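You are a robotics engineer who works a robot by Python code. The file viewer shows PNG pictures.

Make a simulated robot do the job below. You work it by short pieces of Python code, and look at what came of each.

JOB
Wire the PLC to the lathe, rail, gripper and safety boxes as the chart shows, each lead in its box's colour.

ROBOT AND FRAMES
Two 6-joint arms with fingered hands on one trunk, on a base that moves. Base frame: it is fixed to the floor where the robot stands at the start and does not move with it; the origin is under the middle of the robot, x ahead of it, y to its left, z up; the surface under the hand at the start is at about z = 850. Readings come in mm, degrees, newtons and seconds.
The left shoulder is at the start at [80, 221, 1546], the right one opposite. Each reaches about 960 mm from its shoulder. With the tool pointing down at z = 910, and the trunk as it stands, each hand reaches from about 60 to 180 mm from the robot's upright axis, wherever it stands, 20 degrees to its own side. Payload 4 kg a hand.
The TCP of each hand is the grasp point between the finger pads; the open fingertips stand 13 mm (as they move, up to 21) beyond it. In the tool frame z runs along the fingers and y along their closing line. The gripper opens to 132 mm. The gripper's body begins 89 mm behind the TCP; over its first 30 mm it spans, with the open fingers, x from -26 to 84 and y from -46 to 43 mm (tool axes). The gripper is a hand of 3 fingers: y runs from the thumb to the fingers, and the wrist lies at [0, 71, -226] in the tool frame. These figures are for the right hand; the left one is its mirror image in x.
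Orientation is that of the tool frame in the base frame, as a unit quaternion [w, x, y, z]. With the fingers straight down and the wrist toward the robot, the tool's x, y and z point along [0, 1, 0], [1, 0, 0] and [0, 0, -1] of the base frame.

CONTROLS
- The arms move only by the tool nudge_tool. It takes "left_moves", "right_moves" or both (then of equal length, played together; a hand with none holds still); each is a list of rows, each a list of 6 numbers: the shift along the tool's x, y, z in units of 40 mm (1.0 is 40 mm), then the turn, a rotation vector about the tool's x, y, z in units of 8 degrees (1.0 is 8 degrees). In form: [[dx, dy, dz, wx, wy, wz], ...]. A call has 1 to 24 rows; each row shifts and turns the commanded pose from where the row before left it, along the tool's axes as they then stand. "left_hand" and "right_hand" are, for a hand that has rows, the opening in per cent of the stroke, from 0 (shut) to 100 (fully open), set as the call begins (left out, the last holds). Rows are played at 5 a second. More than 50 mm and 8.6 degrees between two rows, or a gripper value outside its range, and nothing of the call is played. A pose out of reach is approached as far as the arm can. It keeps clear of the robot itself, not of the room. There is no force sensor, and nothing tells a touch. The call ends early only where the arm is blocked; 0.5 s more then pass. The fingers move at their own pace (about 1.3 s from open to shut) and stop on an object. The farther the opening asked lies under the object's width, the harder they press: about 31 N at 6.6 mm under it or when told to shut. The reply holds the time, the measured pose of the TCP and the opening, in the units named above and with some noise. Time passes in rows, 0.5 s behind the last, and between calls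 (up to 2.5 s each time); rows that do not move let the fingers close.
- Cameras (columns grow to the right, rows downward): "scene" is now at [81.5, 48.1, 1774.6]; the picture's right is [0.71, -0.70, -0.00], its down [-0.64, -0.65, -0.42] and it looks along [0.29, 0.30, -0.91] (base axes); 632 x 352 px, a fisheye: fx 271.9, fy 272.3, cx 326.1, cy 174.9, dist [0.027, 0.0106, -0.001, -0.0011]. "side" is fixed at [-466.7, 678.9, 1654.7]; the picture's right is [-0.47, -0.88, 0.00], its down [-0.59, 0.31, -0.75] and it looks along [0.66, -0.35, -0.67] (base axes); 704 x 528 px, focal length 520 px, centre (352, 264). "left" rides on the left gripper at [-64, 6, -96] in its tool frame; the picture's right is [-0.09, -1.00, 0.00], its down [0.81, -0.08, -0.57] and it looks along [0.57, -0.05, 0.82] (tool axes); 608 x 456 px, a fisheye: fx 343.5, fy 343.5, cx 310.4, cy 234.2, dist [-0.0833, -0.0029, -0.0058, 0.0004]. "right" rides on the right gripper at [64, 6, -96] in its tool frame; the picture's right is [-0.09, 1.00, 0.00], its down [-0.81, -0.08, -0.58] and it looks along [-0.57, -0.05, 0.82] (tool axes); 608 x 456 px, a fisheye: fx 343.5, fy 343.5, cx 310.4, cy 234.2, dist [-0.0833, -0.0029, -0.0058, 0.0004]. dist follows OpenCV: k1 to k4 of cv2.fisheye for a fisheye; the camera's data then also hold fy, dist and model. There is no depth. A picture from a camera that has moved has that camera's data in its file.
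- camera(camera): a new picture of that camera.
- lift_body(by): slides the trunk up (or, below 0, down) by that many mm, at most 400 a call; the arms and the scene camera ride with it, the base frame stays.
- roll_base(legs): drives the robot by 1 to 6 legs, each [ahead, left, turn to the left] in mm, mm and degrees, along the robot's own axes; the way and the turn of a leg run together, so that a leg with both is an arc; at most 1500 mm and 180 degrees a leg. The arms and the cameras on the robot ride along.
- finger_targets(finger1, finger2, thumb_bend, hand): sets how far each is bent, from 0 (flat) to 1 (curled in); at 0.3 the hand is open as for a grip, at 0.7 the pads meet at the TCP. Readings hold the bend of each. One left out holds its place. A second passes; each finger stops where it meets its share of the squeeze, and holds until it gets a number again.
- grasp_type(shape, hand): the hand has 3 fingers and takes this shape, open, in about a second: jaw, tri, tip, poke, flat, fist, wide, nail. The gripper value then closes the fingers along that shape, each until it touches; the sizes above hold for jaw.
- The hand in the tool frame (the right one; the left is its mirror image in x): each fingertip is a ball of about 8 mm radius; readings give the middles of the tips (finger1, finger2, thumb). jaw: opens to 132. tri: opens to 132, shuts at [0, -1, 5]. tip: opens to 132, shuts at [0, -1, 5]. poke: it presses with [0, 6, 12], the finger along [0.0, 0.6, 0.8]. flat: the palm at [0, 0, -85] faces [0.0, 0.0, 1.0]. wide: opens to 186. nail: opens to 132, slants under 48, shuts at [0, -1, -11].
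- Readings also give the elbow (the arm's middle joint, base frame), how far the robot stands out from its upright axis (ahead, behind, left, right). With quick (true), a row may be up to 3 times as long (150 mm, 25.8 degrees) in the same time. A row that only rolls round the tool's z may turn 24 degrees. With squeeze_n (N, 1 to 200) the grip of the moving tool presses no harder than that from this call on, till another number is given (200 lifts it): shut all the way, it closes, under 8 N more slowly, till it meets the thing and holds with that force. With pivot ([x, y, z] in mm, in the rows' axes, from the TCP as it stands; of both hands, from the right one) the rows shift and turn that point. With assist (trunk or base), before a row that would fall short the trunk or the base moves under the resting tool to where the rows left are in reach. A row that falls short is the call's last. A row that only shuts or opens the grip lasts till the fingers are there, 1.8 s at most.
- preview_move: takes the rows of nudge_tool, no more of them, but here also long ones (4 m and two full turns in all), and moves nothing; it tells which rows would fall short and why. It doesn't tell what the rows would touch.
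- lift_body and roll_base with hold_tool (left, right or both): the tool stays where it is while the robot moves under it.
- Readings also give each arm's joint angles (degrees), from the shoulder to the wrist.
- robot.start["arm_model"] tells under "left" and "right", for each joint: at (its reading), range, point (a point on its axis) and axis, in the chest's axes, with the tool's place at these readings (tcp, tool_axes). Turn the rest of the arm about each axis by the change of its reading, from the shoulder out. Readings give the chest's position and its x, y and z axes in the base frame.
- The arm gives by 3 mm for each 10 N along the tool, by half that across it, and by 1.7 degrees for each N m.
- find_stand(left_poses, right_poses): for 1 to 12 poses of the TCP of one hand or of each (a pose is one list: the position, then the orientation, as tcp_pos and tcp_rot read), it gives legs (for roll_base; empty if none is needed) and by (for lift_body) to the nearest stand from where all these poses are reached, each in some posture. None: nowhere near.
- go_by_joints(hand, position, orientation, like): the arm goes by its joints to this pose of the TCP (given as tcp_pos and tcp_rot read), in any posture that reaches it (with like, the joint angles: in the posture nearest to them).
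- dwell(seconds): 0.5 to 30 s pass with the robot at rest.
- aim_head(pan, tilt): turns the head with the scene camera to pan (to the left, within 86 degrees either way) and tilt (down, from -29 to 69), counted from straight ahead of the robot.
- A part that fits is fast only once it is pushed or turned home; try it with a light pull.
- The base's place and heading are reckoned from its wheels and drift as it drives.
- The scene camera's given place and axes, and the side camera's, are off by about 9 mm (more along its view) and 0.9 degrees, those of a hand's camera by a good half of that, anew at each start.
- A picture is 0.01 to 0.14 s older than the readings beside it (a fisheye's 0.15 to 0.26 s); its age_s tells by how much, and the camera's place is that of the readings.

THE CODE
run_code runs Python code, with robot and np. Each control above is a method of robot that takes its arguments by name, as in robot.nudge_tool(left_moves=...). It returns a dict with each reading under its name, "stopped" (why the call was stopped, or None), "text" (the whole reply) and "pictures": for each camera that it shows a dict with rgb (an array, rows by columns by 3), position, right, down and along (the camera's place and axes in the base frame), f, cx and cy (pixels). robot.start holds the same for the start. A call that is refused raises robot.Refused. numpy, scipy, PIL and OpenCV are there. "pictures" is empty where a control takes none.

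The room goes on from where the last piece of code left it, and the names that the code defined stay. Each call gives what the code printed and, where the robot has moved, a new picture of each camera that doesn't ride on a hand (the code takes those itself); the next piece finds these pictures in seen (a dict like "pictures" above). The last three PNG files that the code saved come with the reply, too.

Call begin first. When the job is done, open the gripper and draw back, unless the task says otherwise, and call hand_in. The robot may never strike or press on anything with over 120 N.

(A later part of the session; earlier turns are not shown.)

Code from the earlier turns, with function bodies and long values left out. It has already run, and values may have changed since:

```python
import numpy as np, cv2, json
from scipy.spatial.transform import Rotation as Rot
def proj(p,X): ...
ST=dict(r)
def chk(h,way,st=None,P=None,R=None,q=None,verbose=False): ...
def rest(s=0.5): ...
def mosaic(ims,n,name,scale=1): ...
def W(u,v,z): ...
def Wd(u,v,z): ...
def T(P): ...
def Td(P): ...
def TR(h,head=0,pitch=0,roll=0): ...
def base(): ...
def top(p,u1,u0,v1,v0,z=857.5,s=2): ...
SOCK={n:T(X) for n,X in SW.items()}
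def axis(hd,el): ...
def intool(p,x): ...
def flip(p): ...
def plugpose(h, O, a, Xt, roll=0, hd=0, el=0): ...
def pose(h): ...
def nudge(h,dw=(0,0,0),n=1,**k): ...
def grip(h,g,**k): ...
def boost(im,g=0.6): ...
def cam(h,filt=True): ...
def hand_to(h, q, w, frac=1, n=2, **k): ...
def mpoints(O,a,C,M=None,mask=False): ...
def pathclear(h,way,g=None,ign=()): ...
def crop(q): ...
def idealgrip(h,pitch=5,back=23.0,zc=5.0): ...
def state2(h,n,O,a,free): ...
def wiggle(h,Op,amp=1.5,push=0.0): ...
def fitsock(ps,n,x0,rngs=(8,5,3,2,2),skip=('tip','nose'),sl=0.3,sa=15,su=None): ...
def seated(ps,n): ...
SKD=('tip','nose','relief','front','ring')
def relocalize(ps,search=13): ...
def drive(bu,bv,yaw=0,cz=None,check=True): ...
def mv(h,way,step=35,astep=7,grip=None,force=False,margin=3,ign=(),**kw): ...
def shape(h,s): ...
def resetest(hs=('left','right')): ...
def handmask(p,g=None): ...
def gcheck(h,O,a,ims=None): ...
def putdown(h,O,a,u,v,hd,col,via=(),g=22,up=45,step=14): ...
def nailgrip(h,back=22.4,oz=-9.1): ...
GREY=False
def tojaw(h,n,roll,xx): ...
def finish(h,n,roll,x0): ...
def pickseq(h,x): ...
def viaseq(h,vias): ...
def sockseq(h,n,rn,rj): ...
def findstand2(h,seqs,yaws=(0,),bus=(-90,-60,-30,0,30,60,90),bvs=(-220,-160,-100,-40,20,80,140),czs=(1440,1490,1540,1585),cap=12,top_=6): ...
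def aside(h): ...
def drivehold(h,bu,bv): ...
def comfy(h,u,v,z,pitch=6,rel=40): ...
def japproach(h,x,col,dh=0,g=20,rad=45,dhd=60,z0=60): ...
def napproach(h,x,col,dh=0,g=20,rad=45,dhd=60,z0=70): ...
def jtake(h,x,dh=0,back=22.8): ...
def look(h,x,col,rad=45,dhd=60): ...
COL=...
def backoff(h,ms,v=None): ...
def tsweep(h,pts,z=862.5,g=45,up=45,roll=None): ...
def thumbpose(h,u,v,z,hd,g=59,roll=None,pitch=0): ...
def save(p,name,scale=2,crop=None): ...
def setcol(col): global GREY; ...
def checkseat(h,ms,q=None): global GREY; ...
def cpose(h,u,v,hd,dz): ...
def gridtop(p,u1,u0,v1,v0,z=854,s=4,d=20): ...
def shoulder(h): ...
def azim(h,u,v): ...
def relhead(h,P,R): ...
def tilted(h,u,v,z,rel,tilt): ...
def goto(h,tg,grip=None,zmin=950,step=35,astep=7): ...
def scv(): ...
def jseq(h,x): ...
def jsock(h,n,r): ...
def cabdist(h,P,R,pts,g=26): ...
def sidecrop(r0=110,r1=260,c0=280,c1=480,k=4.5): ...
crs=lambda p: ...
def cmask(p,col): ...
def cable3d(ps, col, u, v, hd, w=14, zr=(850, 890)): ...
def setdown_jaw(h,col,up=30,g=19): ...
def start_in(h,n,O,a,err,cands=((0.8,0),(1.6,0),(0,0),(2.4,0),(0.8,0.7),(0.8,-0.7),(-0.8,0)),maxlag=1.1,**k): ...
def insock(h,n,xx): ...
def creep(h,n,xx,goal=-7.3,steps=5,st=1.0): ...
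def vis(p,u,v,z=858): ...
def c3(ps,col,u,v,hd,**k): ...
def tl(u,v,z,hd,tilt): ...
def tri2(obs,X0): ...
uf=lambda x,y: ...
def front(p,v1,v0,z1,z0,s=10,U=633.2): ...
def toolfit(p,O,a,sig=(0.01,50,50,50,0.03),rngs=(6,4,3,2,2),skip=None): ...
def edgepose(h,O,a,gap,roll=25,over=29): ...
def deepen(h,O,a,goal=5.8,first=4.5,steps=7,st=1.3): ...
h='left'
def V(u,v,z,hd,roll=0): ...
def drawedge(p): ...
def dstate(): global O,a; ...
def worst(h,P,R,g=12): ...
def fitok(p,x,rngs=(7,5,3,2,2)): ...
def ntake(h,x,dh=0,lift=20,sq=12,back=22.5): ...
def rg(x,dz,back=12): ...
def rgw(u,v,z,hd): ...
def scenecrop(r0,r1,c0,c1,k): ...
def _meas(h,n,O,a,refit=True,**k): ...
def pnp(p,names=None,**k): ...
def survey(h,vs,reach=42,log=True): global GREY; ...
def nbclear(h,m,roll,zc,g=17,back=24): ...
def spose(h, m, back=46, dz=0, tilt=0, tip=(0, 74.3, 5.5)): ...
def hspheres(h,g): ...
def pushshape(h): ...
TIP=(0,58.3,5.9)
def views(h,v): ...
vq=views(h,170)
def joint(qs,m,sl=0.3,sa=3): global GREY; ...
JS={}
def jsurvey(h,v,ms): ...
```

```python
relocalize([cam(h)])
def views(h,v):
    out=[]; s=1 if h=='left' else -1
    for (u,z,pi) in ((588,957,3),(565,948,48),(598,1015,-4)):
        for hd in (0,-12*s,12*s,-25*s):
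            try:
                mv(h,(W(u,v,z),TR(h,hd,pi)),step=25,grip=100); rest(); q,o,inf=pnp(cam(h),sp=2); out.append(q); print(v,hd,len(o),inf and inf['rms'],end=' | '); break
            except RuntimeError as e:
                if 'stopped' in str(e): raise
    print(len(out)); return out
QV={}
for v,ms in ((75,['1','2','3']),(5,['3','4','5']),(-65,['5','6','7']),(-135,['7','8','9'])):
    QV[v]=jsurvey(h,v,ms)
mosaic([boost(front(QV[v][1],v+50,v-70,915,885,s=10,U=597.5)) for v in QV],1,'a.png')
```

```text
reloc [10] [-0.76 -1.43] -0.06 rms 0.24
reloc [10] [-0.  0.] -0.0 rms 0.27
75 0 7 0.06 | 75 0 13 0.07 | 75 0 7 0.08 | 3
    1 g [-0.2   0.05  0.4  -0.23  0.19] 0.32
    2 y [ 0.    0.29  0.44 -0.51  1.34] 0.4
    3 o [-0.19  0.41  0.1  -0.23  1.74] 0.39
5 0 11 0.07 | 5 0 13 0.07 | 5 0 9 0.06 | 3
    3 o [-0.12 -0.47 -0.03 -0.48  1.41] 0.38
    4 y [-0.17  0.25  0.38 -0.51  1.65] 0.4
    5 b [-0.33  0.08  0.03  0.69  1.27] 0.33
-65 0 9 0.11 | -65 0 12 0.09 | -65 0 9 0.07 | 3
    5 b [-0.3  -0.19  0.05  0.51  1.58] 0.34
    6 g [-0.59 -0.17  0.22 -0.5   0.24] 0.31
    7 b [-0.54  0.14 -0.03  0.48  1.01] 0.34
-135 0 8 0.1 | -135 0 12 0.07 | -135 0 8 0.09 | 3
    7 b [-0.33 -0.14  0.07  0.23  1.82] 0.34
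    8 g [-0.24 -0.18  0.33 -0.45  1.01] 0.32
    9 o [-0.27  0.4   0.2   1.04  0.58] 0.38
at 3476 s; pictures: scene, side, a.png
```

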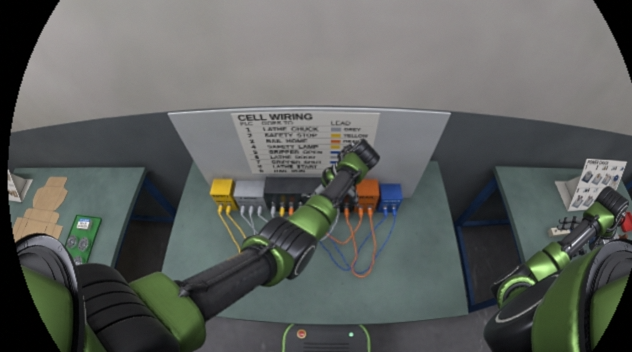

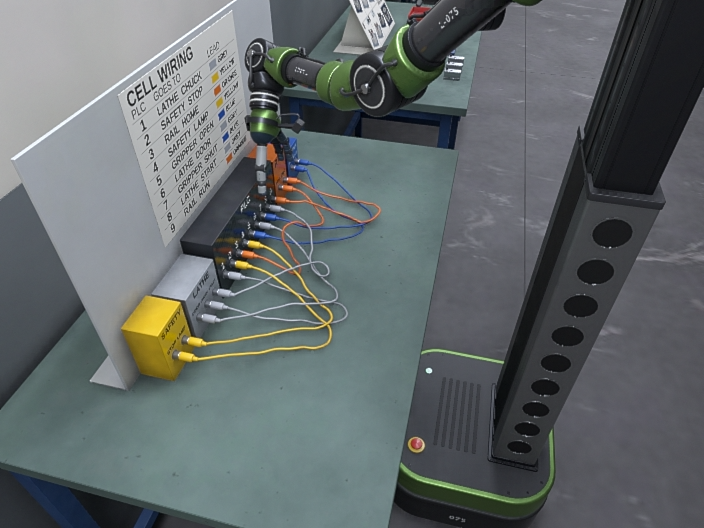

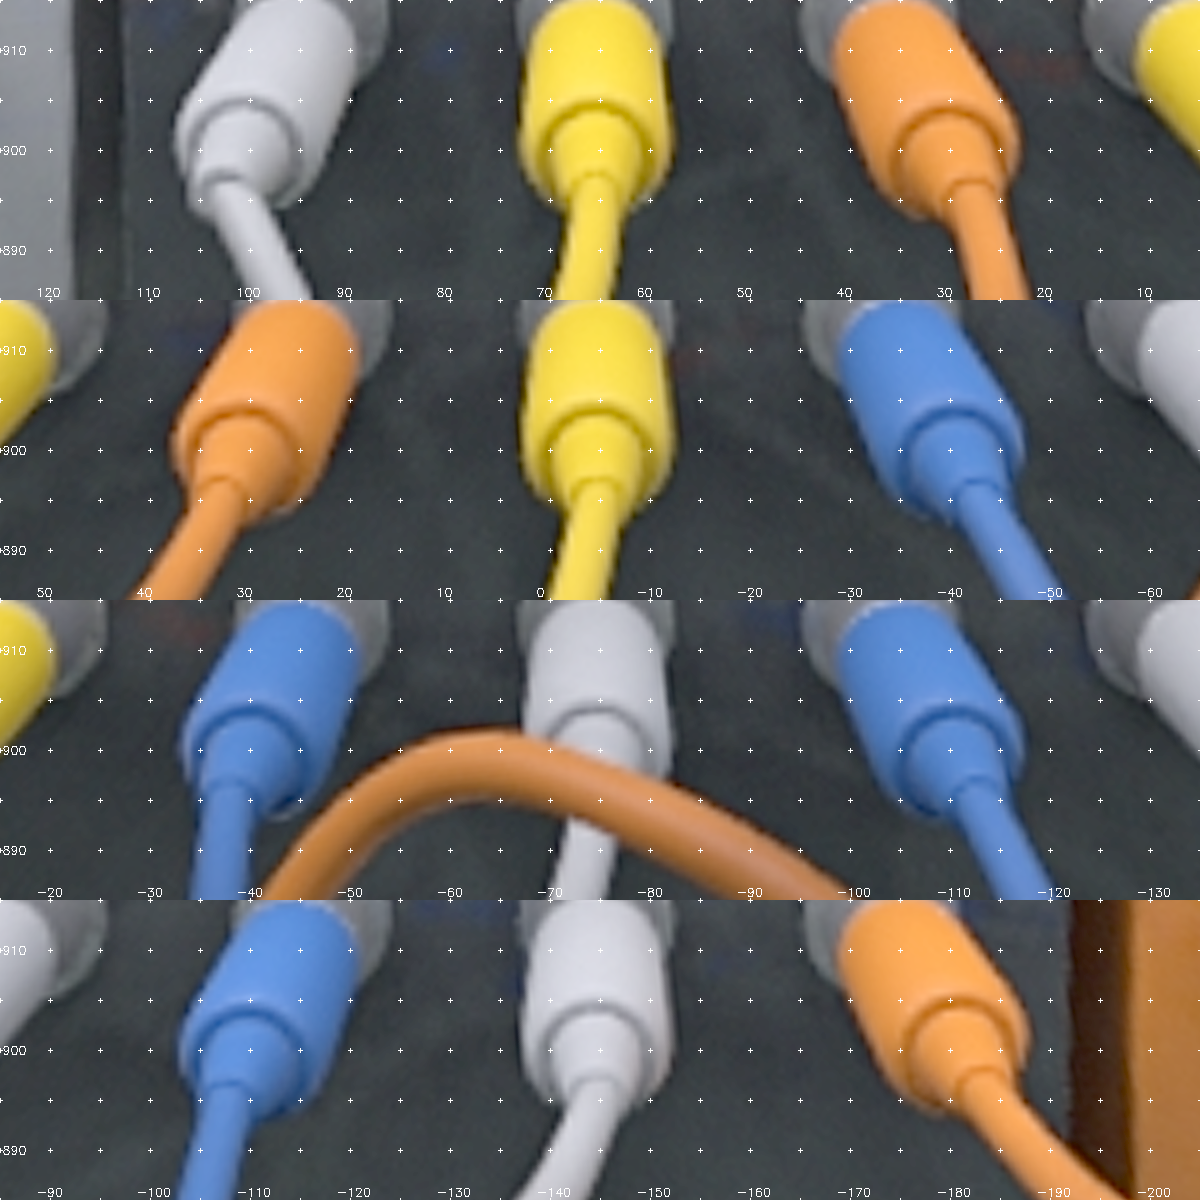

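```python
mv(h,(W(520,20,1030),TR(h,0,10))); grip(h,77,squeeze_n=200); pushshape(h)
TILT=28; m='2'
def spose(h,m,back=46,dz=0,tilt=None,tip=None):
    s=1 if h=='left' else -1; tilt=TILT if tilt is None else tilt; tip=TIP if tip is None else tip
    R=Rot.from_rotvec(Wd(0,-1,0)*np.radians(tilt)).as_matrix()@TR(h,90*s,0)
    return W(*(SOCK[m]+[-back,0,dz]))-R@np.array(tip,float),R
way=[tl(500,50,1010,45,22),spose(h,m,70,70),spose(h,m,57,24)]
print(chk(h,way),pathclear(h,way,0,()))
mv(h,way,step=22,astep=6); rest(); q,o,inf=pnp(cam(h),sp=2); print(list(o),inf)
def tipat(q,m): return T(q['P']+q['R']@np.array(TIP))-SOCK[m]
print(tipat(q,m),ST[h+'_fingertips'],ST[h+'_bend'])
def marks(q,m,k=2):
    im=cv2.resize(np.asarray(q['rgb']).astype(np.uint8),None,fx=k,fy=k,interpolation=cv2.INTER_CUBIC)
    P,_,_=mpoints(W(*SOCK[m]),axis(0,0),q['position'])
    for uv in (proj(q,P)+0.5)*k: cv2.circle(im,(int(uv[0]),int(uv[1])),1,(255,0,0),-1)
    for sx in (-12,12):
        C=q['P']+q['R']@(np.array(TIP)+[sx,0,0]); d=C-q['position']; d/=np.linalg.norm(d); e1=np.cross(d,[0,0,1.]); e1/=np.linalg.norm(e1); e2=np.cross(d,e1)
        for uv in (proj(q,np.array([C+8*(e1*np.cos(t)+e2*np.sin(t)) for t in np.arange(0,6.28,0.3)]))+0.5)*k: cv2.circle(im,(int(uv[0]),int(uv[1])),1,(0,255,0),-1)
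    return np.ascontiguousarray(im[::-1,::-1])
save(marks(q,m,2.5),'a.png',1)
```

```text
(0.6, 2.9, array([ -6.48,  -0.29,   0.  ,  84.08,   1.45, -95.79,   6.31])) {'box': 48.9, 'board': 118.7, 'table': 56.2, 'plug': 17.7}
['t2', 't3', 't4'] {'d': array([ 0.86,  0.55, -1.24]), 'r': array([ 0.03,  0.01, -0.01]), 'rms': 0.05, 'sd': array([0.32, 0.5 , 0.39])}
[-56.19   1.02  22.81] [[-11.4, 56.9, 4.5], [12.4, 57.3, 6.0], [0.0, 27.2, -25.8]] [0.4, 0.4, 1.0]
at 3485 s; pictures: scene, side, a.png
```

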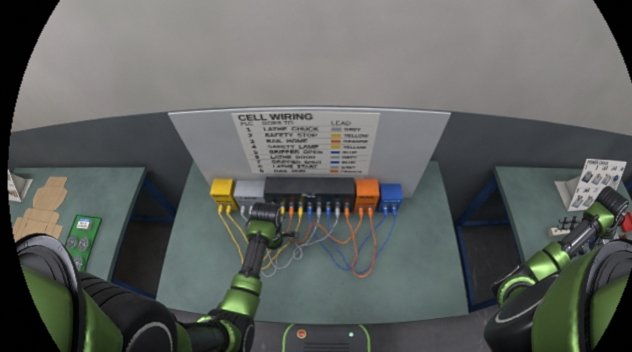

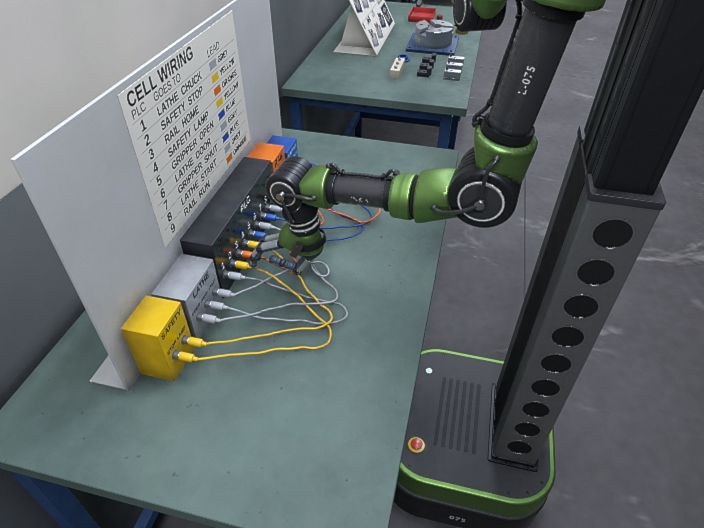

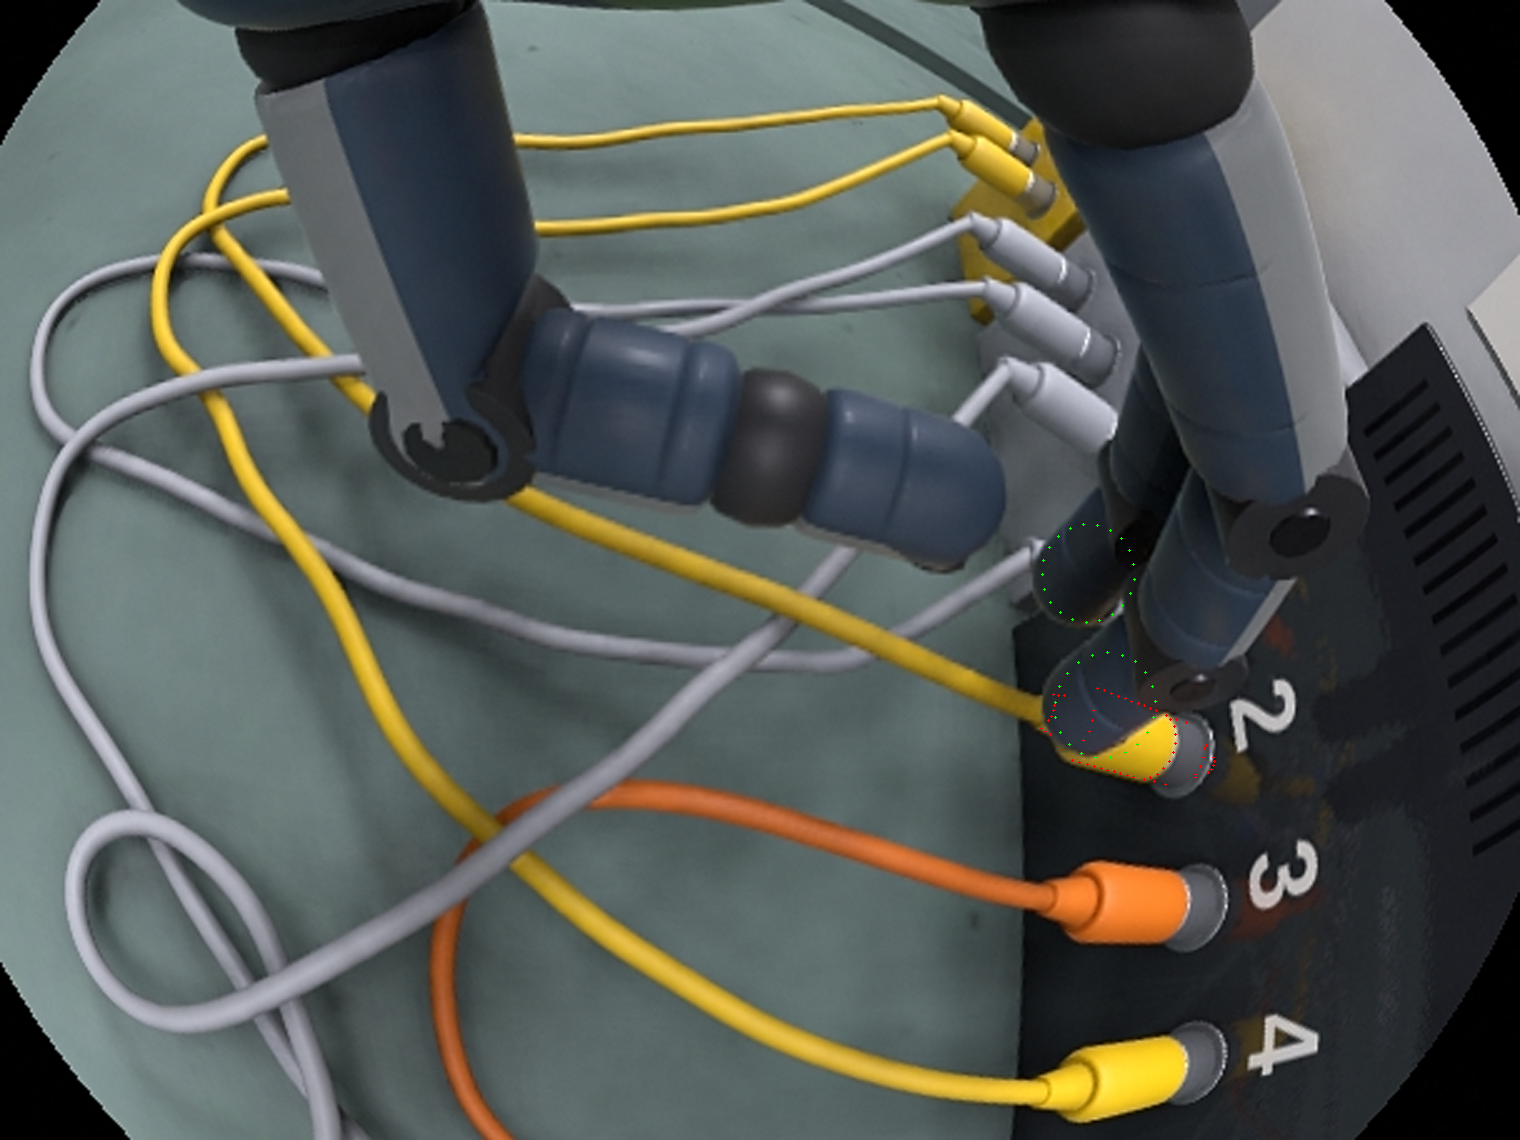

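```python
TIP=(0.2,57.2,5.5); ims=[]
def sstate(m,free=None,show=True):
    rest(); q,o,inf=pnp(cam(h),sp=2.5); t=tipat(q,m); off=t-(T(pose(h)[0]+pose(h)[1]@np.array(TIP))-SOCK[m]); ft=np.array(ST[h+'_fingertips'])
    if show: print(m,'tip',t,'off',off-(0 if free is None else free),'fy',ft[:2,1],'fz',ft[:2,2],len(o),inf and inf['rms'])
    return q,t,off
def scrop(q,m): return marks(q,m,3)[520:1120,1000:1700]
hand_to(h,q,spose(h,m,55,10),n=3); q,t,off=sstate(m)
hand_to(h,q,spose(h,m,55,-0.5),n=3,contact=True); q,t,off=sstate(m); ims.append(scrop(q,m))
hand_to(h,q,spose(h,m,50,-0.5),n=2,contact=True); q,t,off=sstate(m); ims.append(scrop(q,m))
hand_to(h,q,spose(h,m,47,-0.5),n=2,contact=True); q,t,free=sstate(m); ims.append(scrop(q,m))
for i in range(4):
    nudge(h,(1.5,0,0),n=2,contact=True); q,t,off=sstate(m,free)
    if (off-free)[0]<-1.5: break
ims.append(scrop(q,m)); mosaic(ims,2,'a.png')
```

```text
2 tip [-54.72  -0.11   9.83] off [ 0.74  0.48 -1.12] fy [56.9 57.3] fz [4.5 6. ] 3 0.04
2 tip [-54.91   0.23  -0.92] off [ 0.83  0.71 -1.54] fy [56.9 57.3] fz [4.5 6. ] 3 0.04
2 tip [-49.87   0.48   0.05] off [ 0.96  1.19 -0.99] fy [56.9 57.3] fz [4.5 6. ] 3 0.03
2 tip [-46.89  -0.43  -0.76] off [ 1.07  0.76 -1.26] fy [56.9 57.3] fz [4.5 6. ] 3 0.04
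2 tip [-45.86  -0.25  -0.51] off [-0.47  0.18  0.26] fy [56.9 57.3] fz [4.5 6. ] 3 0.05
2 tip [-44.12   0.06  -0.86] off [-0.23  0.49 -0.1 ] fy [56.9 57.3] fz [4.5 6. ] 3 0.05
2 tip [-42.64   0.2   -0.83] off [-0.25  0.63 -0.06] fy [56.9 56.9] fz [4.5 5.5] 3 0.06
2 tip [-41.69   0.37  -0.87] off [-0.79  0.8  -0.1 ] fy [56.9 56.8] fz [4.5 6.3] 3 0.05
at 3496 s; pictures: scene, side, a.png
```

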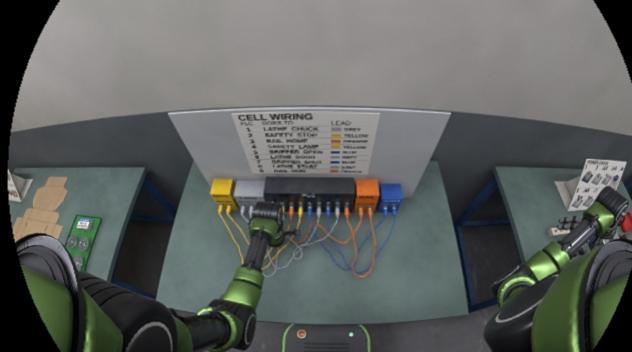

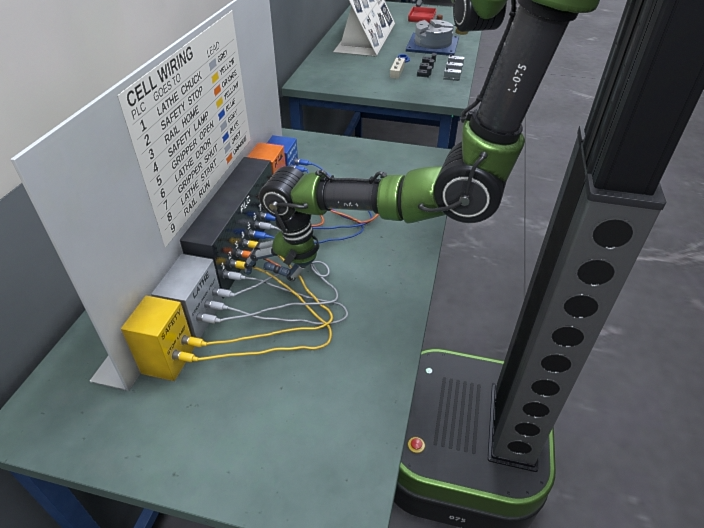

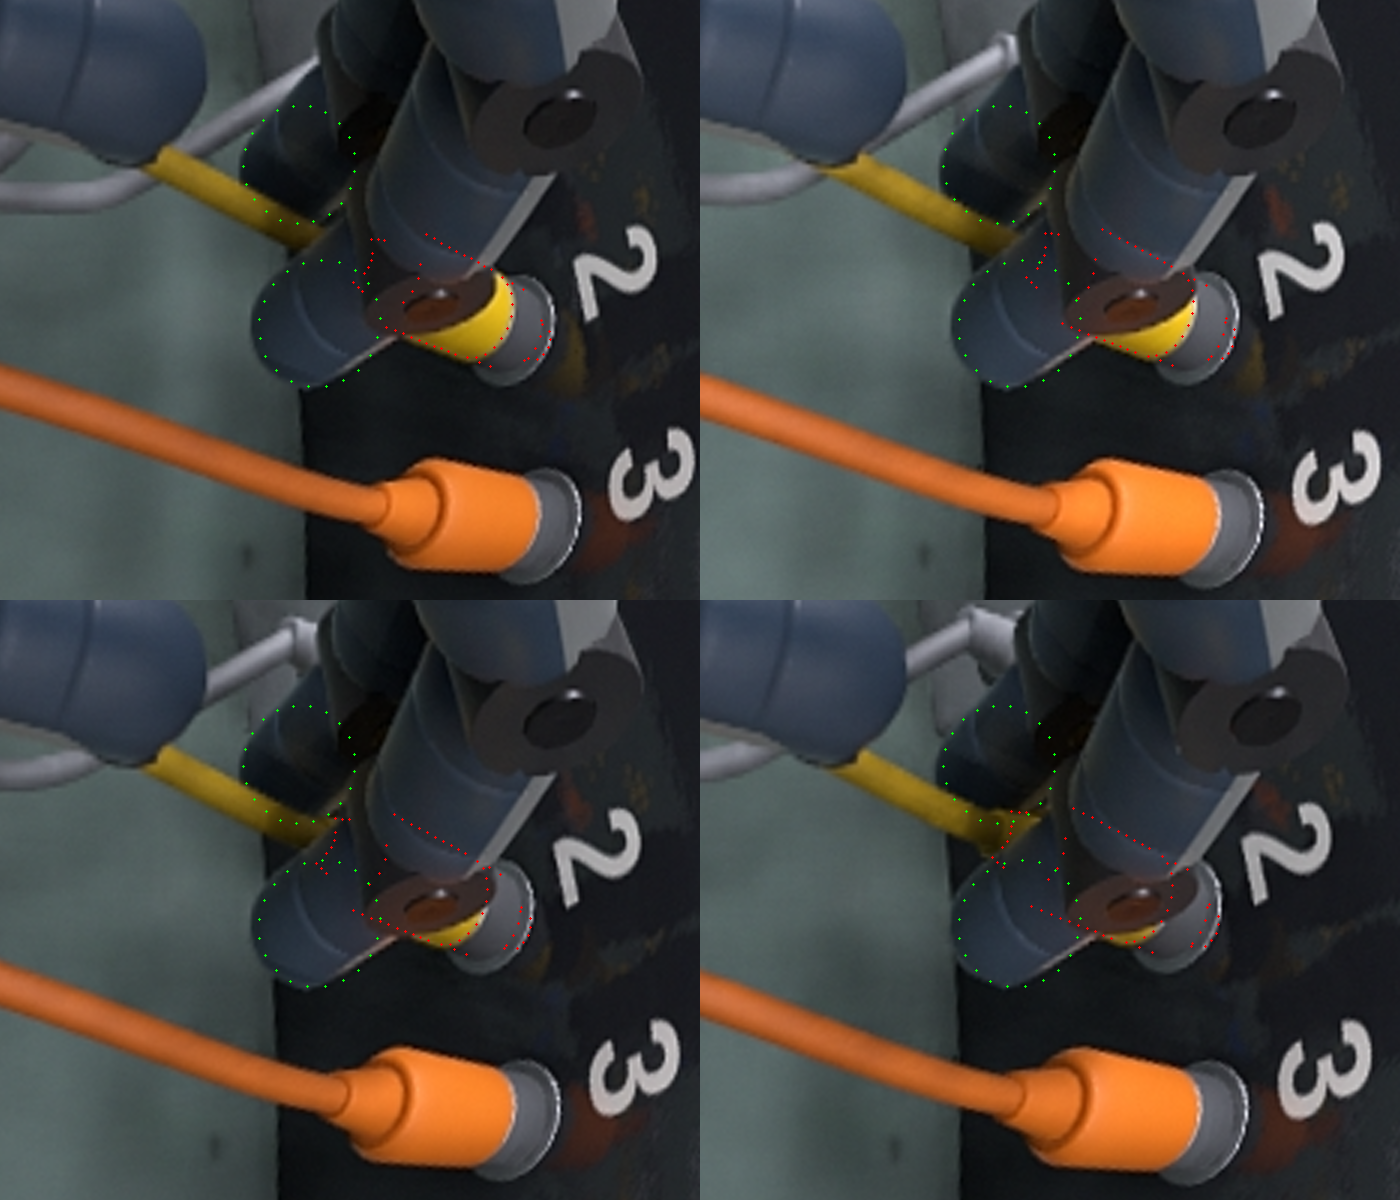

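```python
ims=[]; adv=0
for i in range(7):
    nudge(h,(1.5,0,0),n=2,contact=True); adv+=1.5; q,t,off=sstate(m,free)
    if (off-free)[0]<-6.8 or t[0]>-36: break
ims.append(scrop(q,m)); mosaic(ims,2,'a.png'); print(adv,ST[h+'_bend'])
```

```text
2 tip [-41.54   0.42  -0.75] off [-2.15  0.85  0.01] fy [56.9 56.8] fz [4.5 6.3] 3 0.03
2 tip [-40.68   0.4   -1.48] off [-2.78  0.83 -0.72] fy [55.  55.6] fz [5.  5.6] 3 0.04
2 tip [-38.71   1.31  -2.31] off [-2.32  1.74 -1.54] fy [52.1 55.2] fz [5.4 5.9] 3 0.02
2 tip [-36.84  -0.42  -1.51] off [-1.94  0.01 -0.74] fy [51.  52.5] fz [8.1 3.4] 3 0.03
2 tip [-37.2   -1.43  -3.2 ] off [-3.8  -1.   -2.43] fy [58.9 50.6] fz [3.  8.4] 3 0.04
2 tip [-35.08  -0.1   -2.64] off [-3.19  0.33 -1.88] fy [54.  54.3] fz [3.4 6.9] 3 0.05
9.0 [0.42, 0.42, 1.0]
at 3504 s; pictures: scene, side, a.png
```

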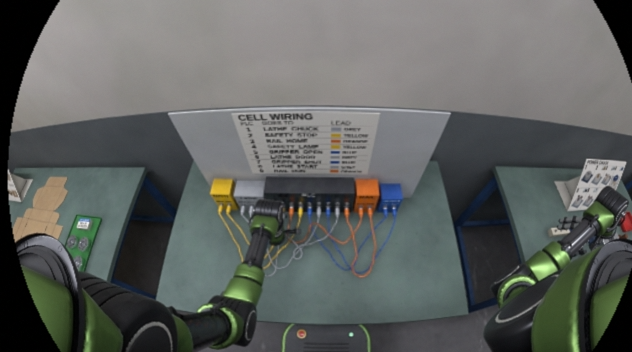

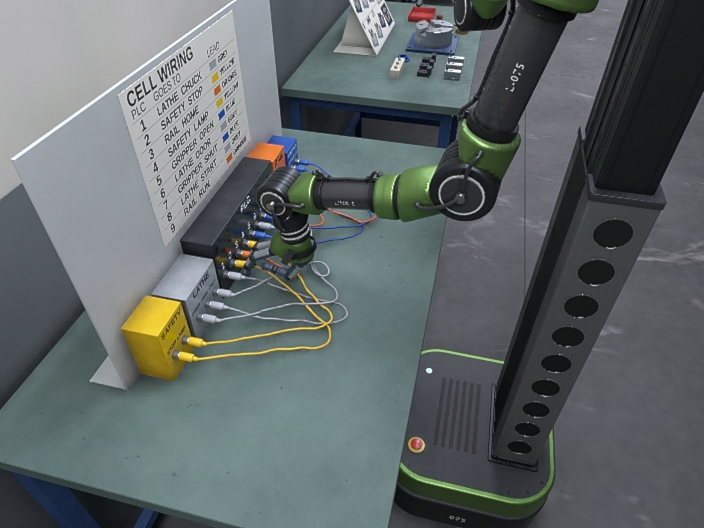

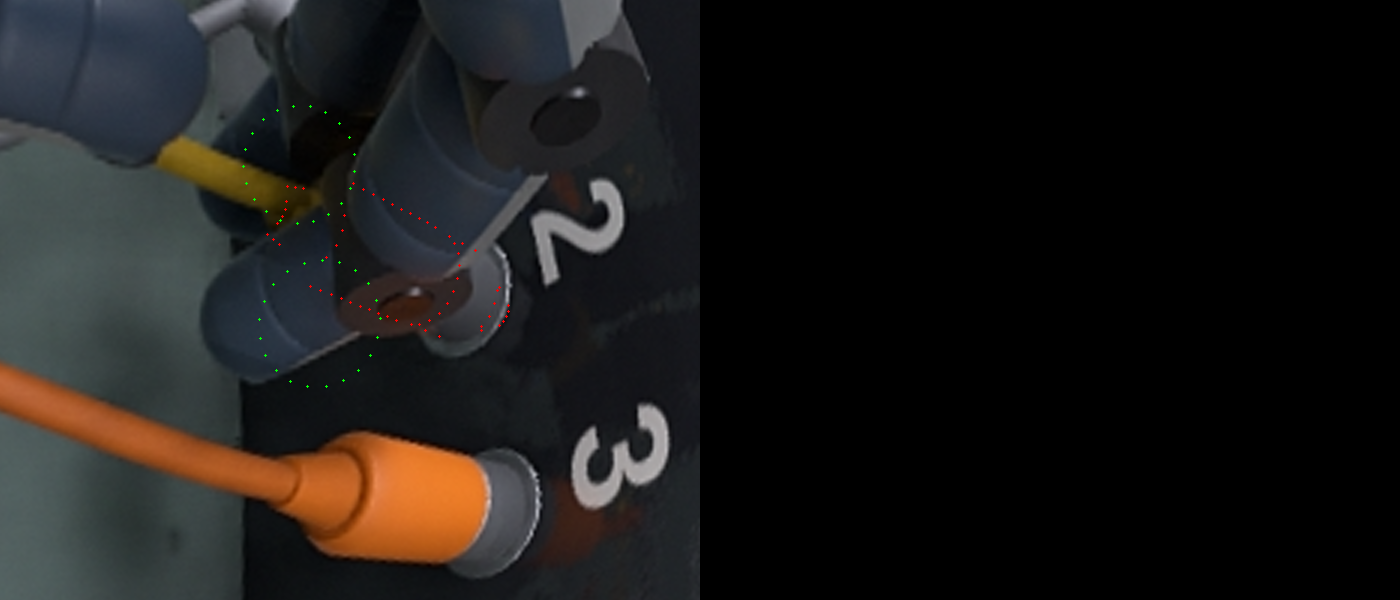

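```python
nudge(h,(-21,0,0),n=7,contact=True); q,t,off=sstate(m,free); nudge(h,(-4,0,45),n=4,contact=True); resetest([h])
mv(h,[spose(h,m,75,80),tl(505,60,1015,45,30),(W(540,75,1010),TR(h,0,12))],step=22,astep=6); shape(h,'jaw')
QV[75]=jsurvey(h,75,['1','2','3'])
save(boost(front(QV[75][1],125,5,915,885,s=10,U=597.5)),'a.png',1)
```

```text
2 tip [-51.62  -0.3   -1.41] off [ 1.27  0.13 -0.64] fy [65.8 66.1] fz [4.8 2.3] 3 0.03
75 0 7 0.05 | 75 0 13 0.05 | 75 0 8 0.08 | 3
    1 g [-0.17  0.04  0.4  -0.27  0.37] 0.33
    2 y [-0.89  0.34  0.82 -0.07 -1.54] 0.39
    3 o [-0.23  0.37  0.12 -0.23  1.59] 0.39
at 3520 s; pictures: scene, side, a.png
```

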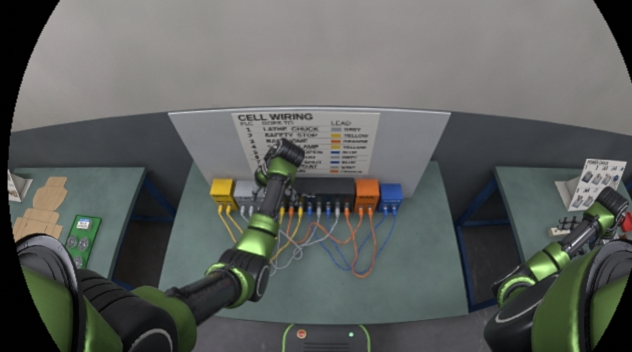

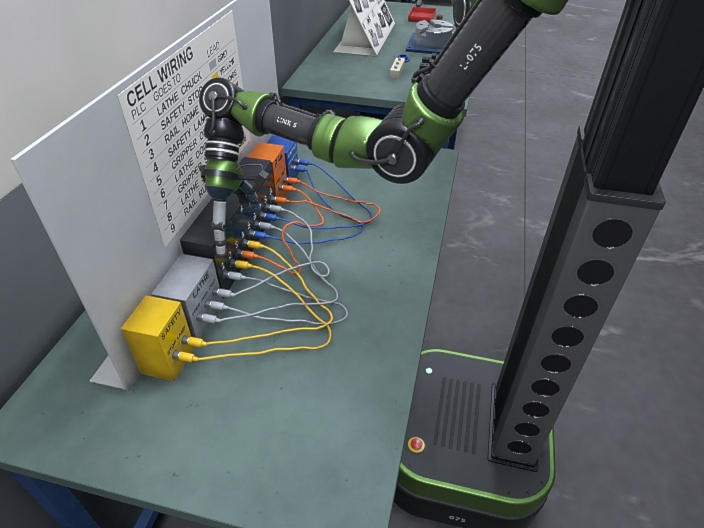

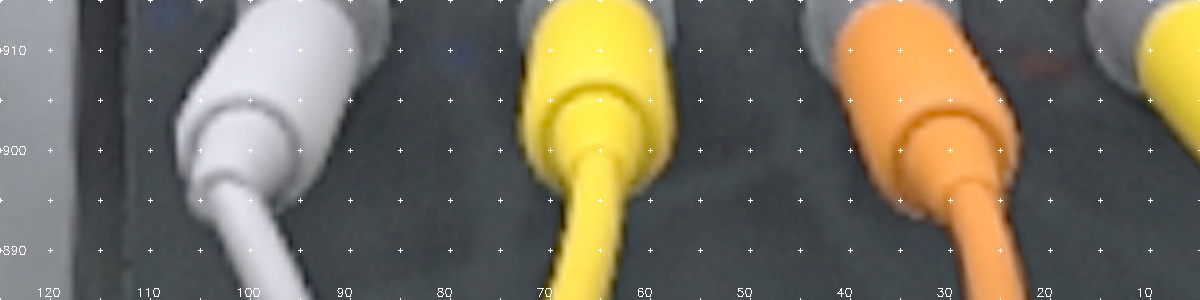

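```python
def downview(h,v,z=1020,u=620):
    s=1 if h=='left' else -1
    for hd,pi in ((-90,-15),(-90,0),(-80,-10),(-70,0)):
        try:
            w=(W(u,v,z),TR(h,hd*s,pi)); mv(h,w,step=25,grip=0); rest(); p=cam(h); print(hd,pi,T(p['position'])); return p
        except RuntimeError as e:
            print(str(e)[:100])
            if 'stopped' in str(e): raise
mv(h,(W(560,20,1040),TR(h,-45,5)),grip=0)
p=downview(h,-10)
if p is not None: mosaic([boost(top(p,645,580,120,-60,z=905,s=9))],1,'a.png'); save(flip(p),'b.png',1.5)
```

```text
-90 -15 [ 611.05   26.38 1137.69]
at 3525 s; pictures: scene, side, a.png, b.png
```

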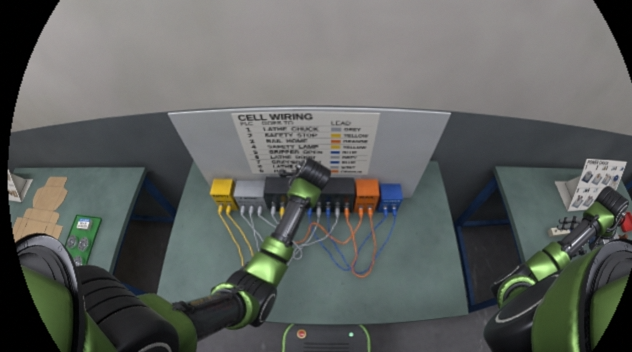

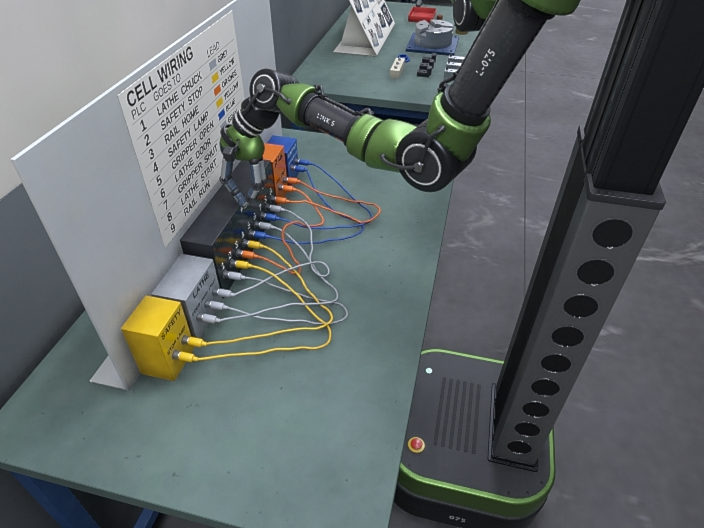

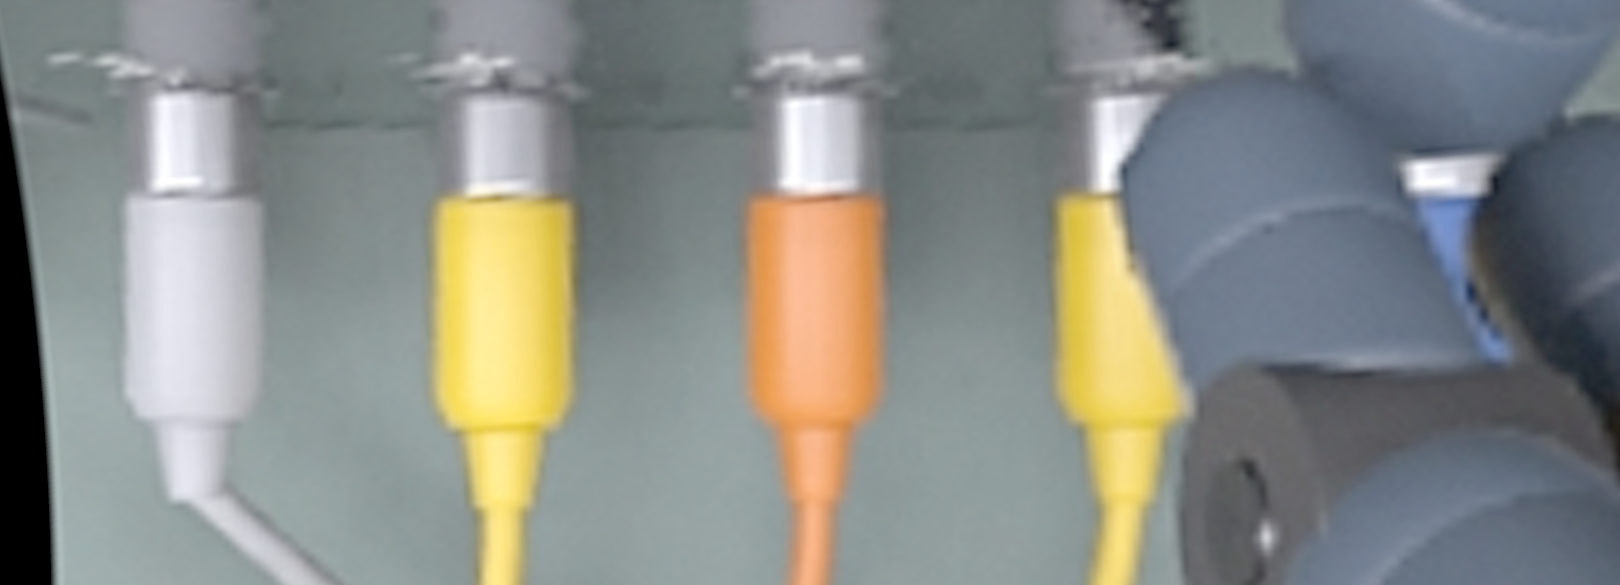

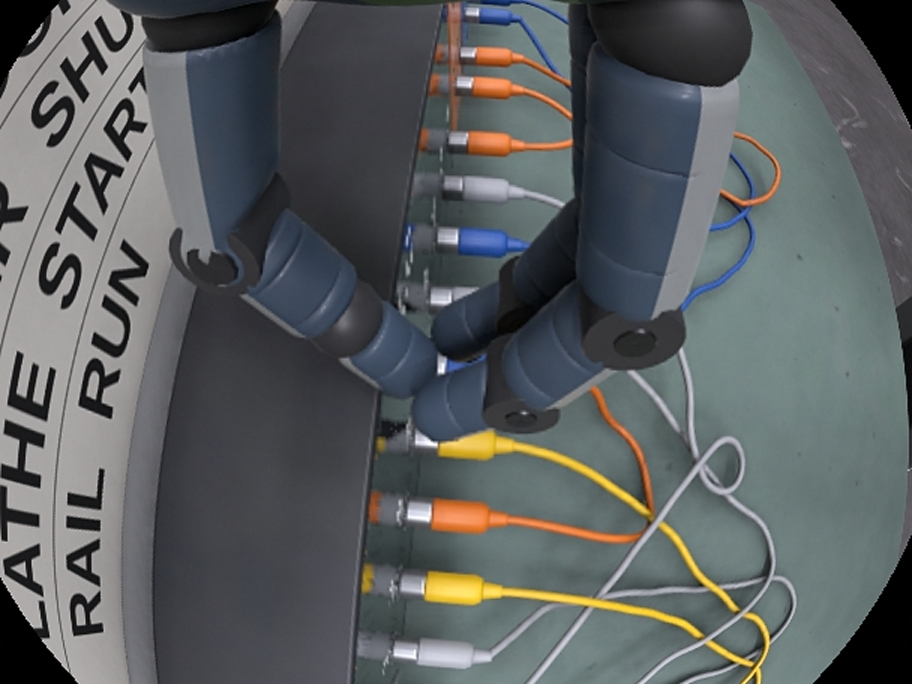

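```python
m='2'; setcol('y'); RT=-4.5; ZC=7.3
mv(h,[(W(560,30,1030),TR(h,-40,6)),(W(575,65,975),TR(h,0,6))],grip=12.5,squeeze_n=25)
Oi,ai=idealgrip(h,5,24,ZC); wg=plugpose(h,Oi,ai,SOCK[m]+[-0.8,0.1,0],RT,hd=-0.3); print(nbclear(h,m,RT,ZC,16.5))
up=-wg[1][:,2]
mv(h,(wg[0]+up*30+Wd(-3,0,0),wg[1]),step=15,astep=5); rest(); q,o,inf=pnp(cam(h),sp=2); ims=[]
for dz in (14,8,4.5,2,0):
    hand_to(h,q,(wg[0]+up*dz,wg[1]),n=2,contact=True); rest(); q,o,inf=pnp(cam(h),sp=2)
    print(dz,'err',wg[1].T@(q['P']-wg[0]-up*dz),'off',wg[1].T@(q['P']-pose(h)[0]),ST[h+'_fingertips'],len(o),inf['rms'])
    if dz in(8,0): ims.append(np.ascontiguousarray(cv2.resize(flip(q).astype(np.uint8)[130:340,160:450],None,fx=3,fy=3,interpolation=cv2.INTER_CUBIC)))
mosaic(ims,2,'a.png')
```

```text
(-0.9, -1.0, 3.7)
14 err [ 0.08 -0.86  0.48] off [-0.97 -0.45  1.08] [[-12.5, 16.4, 4.2], [12.0, 15.7, 4.4], [0.4, -16.4, 3.6]] 9 0.07
8 err [0.62 0.51 0.4 ] off [-0.35  0.06  1.48] [[-12.5, 16.4, 4.2], [12.0, 15.7, 4.4], [0.4, -16.4, 3.6]] 9 0.07
4.5 err [-0.37  0.01  0.11] off [-0.72  0.07  1.59] [[-12.5, 16.4, 4.2], [12.0, 15.7, 4.4], [0.4, -16.4, 3.6]] 8 0.06
2 err [ 0.12  0.25 -0.76] off [-0.59  0.32  0.84] [[-12.5, 16.4, 4.2], [12.0, 15.7, 4.4], [0.4, -16.4, 3.6]] 8 0.06
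0 err [-0.69  0.05 -0.12] off [-1.28  0.37  0.71] [[-12.5, 16.4, 4.2], [12.0, 15.7, 4.4], [0.4, -16.4, 3.6]] 7 0.07
at 3537 s; pictures: scene, side, a.png
```

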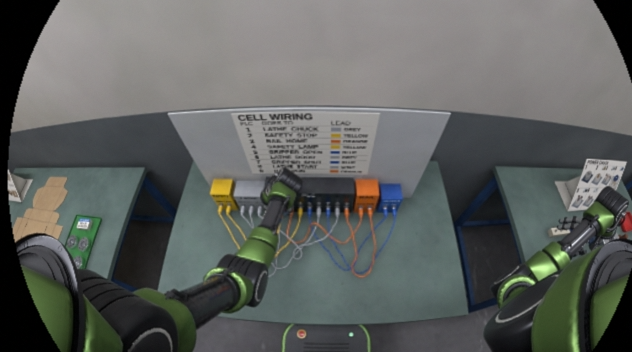

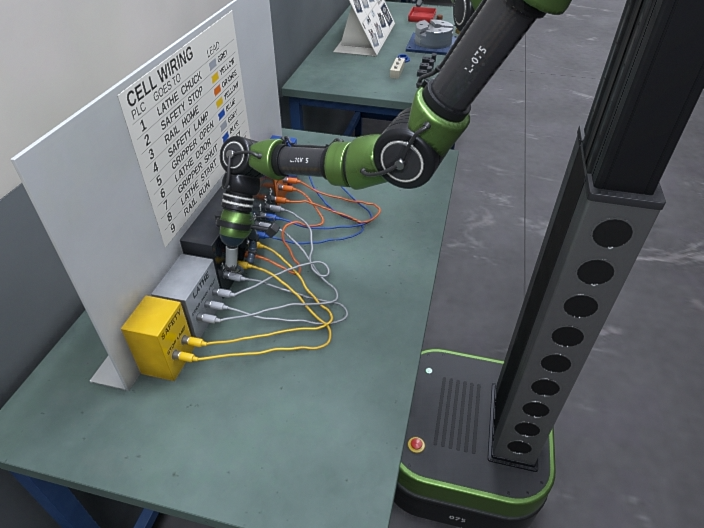

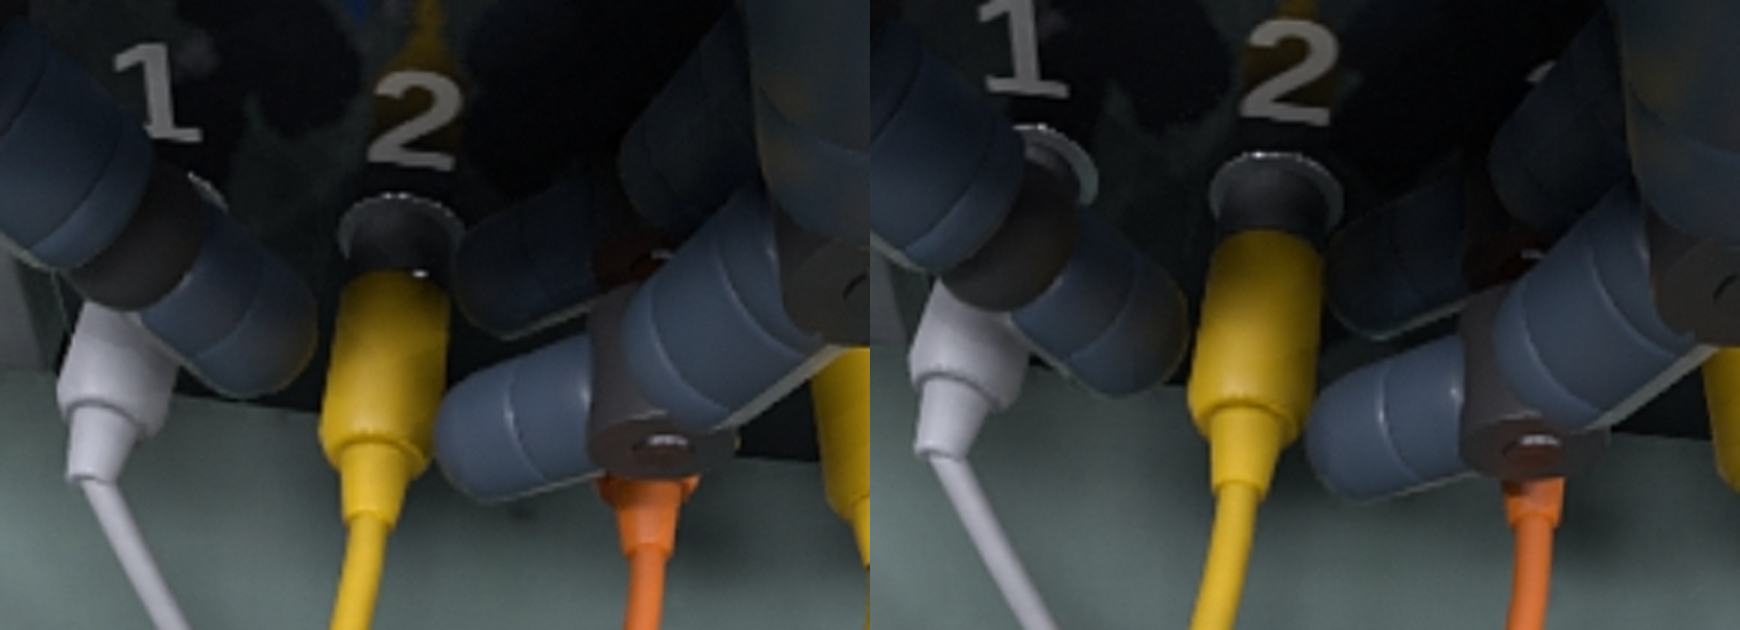

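```python
def tightpush(h,m,q,L=5.2,g=12.5,nw=3,sq=25,x0=None):
    ims=[]; x0=np.r_[SOCK[m],0,0] if x0 is None else x0
    free=Td(q['P']-pose(h)[0])
    grip(h,0,squeeze_n=sq); rest(); q,o,inf=pnp(cam(h),sp=2); O,a=intool(q,x0); print('closed',O,a,ST[h+'_grip_width'],Td(q['P']-pose(h)[0])-free); ims.append(crop(q))
    nudge(h,(3.5,0,0),n=3,contact=True); q,err,lag,slip=state2(h,m,O,a,free)
    for i in range(nw):
        if slip<-2 or ST[h+'_grip_width']<8: print('slipping'); break
        last=err[0]; wiggle(h,O+a*5,amp=0.8,push=float(np.clip(L+lag[0],0,1.6))); q,err,lag,slip=state2(h,m,O,a,free)
        if i and err[0]-last<0.2 and -lag[0]>L-0.7: break
    ims.append(crop(q)); nudge(h,(lag[0]+0.8,0,0),n=2,contact=True)
    grip(h,g); rest(); P,R=pose(h); nudge(h,Td(-R[:,2]*10),n=3,contact=True); nudge(h,Td(-R[:,2]*22)+[-4,0,0],n=3); rest(); resetest([h])
    return ims
nudge(h,(1.0,0,0),contact=True); rest(); q,o,inf=pnp(cam(h),sp=2); print(wg[1].T@(q['P']-wg[0]))
ims=tightpush(h,m,q,x0=np.r_[SOCK[m]+[-0.8,0,0.3],0,-0.5]); mosaic(ims,2,'b.png')
QV[75]=jsurvey(h,75,['1','2','3'])
mv(h,(W(560,20,1040),TR(h,-45,5)),grip=0); p=downview(h,-10); save(boost(top(p,645,580,120,-20,z=905,s=9)),'a.png',1)
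```

```text
[-0.54  0.53  0.04]
closed [24.21 -0.03  7.68] [ 1.   -0.01  0.09] 11.3 [ 0.42  0.82 -1.28]
  plug [-0.41  0.32 -0.25 -1.05 -0.72] e 0.40 slip -0.46 lag [-2.2   0.84 -1.74] w 11.2 7
  plug [-0.23  0.31 -0.25 -0.33 -0.89] e 0.40 slip -0.66 lag [-3.41  0.32 -1.66] w 11.3 7
  plug [-0.23  0.31 -0.47 -0.56 -1.  ] e 0.40 slip -0.97 lag [-4.69  0.39 -1.83] w 11.2 6
75 0 7 0.06 | 75 0 14 0.06 | 75 0 8 0.08 | 3
    1 g [-0.56 -0.01  0.22 -2.55  2.65] 0.31
    2 y [-0.15 -0.27  0.47 -0.8   0.66] 0.38
    3 o [-0.16  0.39  0.13 -0.24  1.87] 0.39
-90 -15 [ 611.41   26.5  1135.9 ]
at 3565 s; pictures: scene, side, b.png, a.png
```

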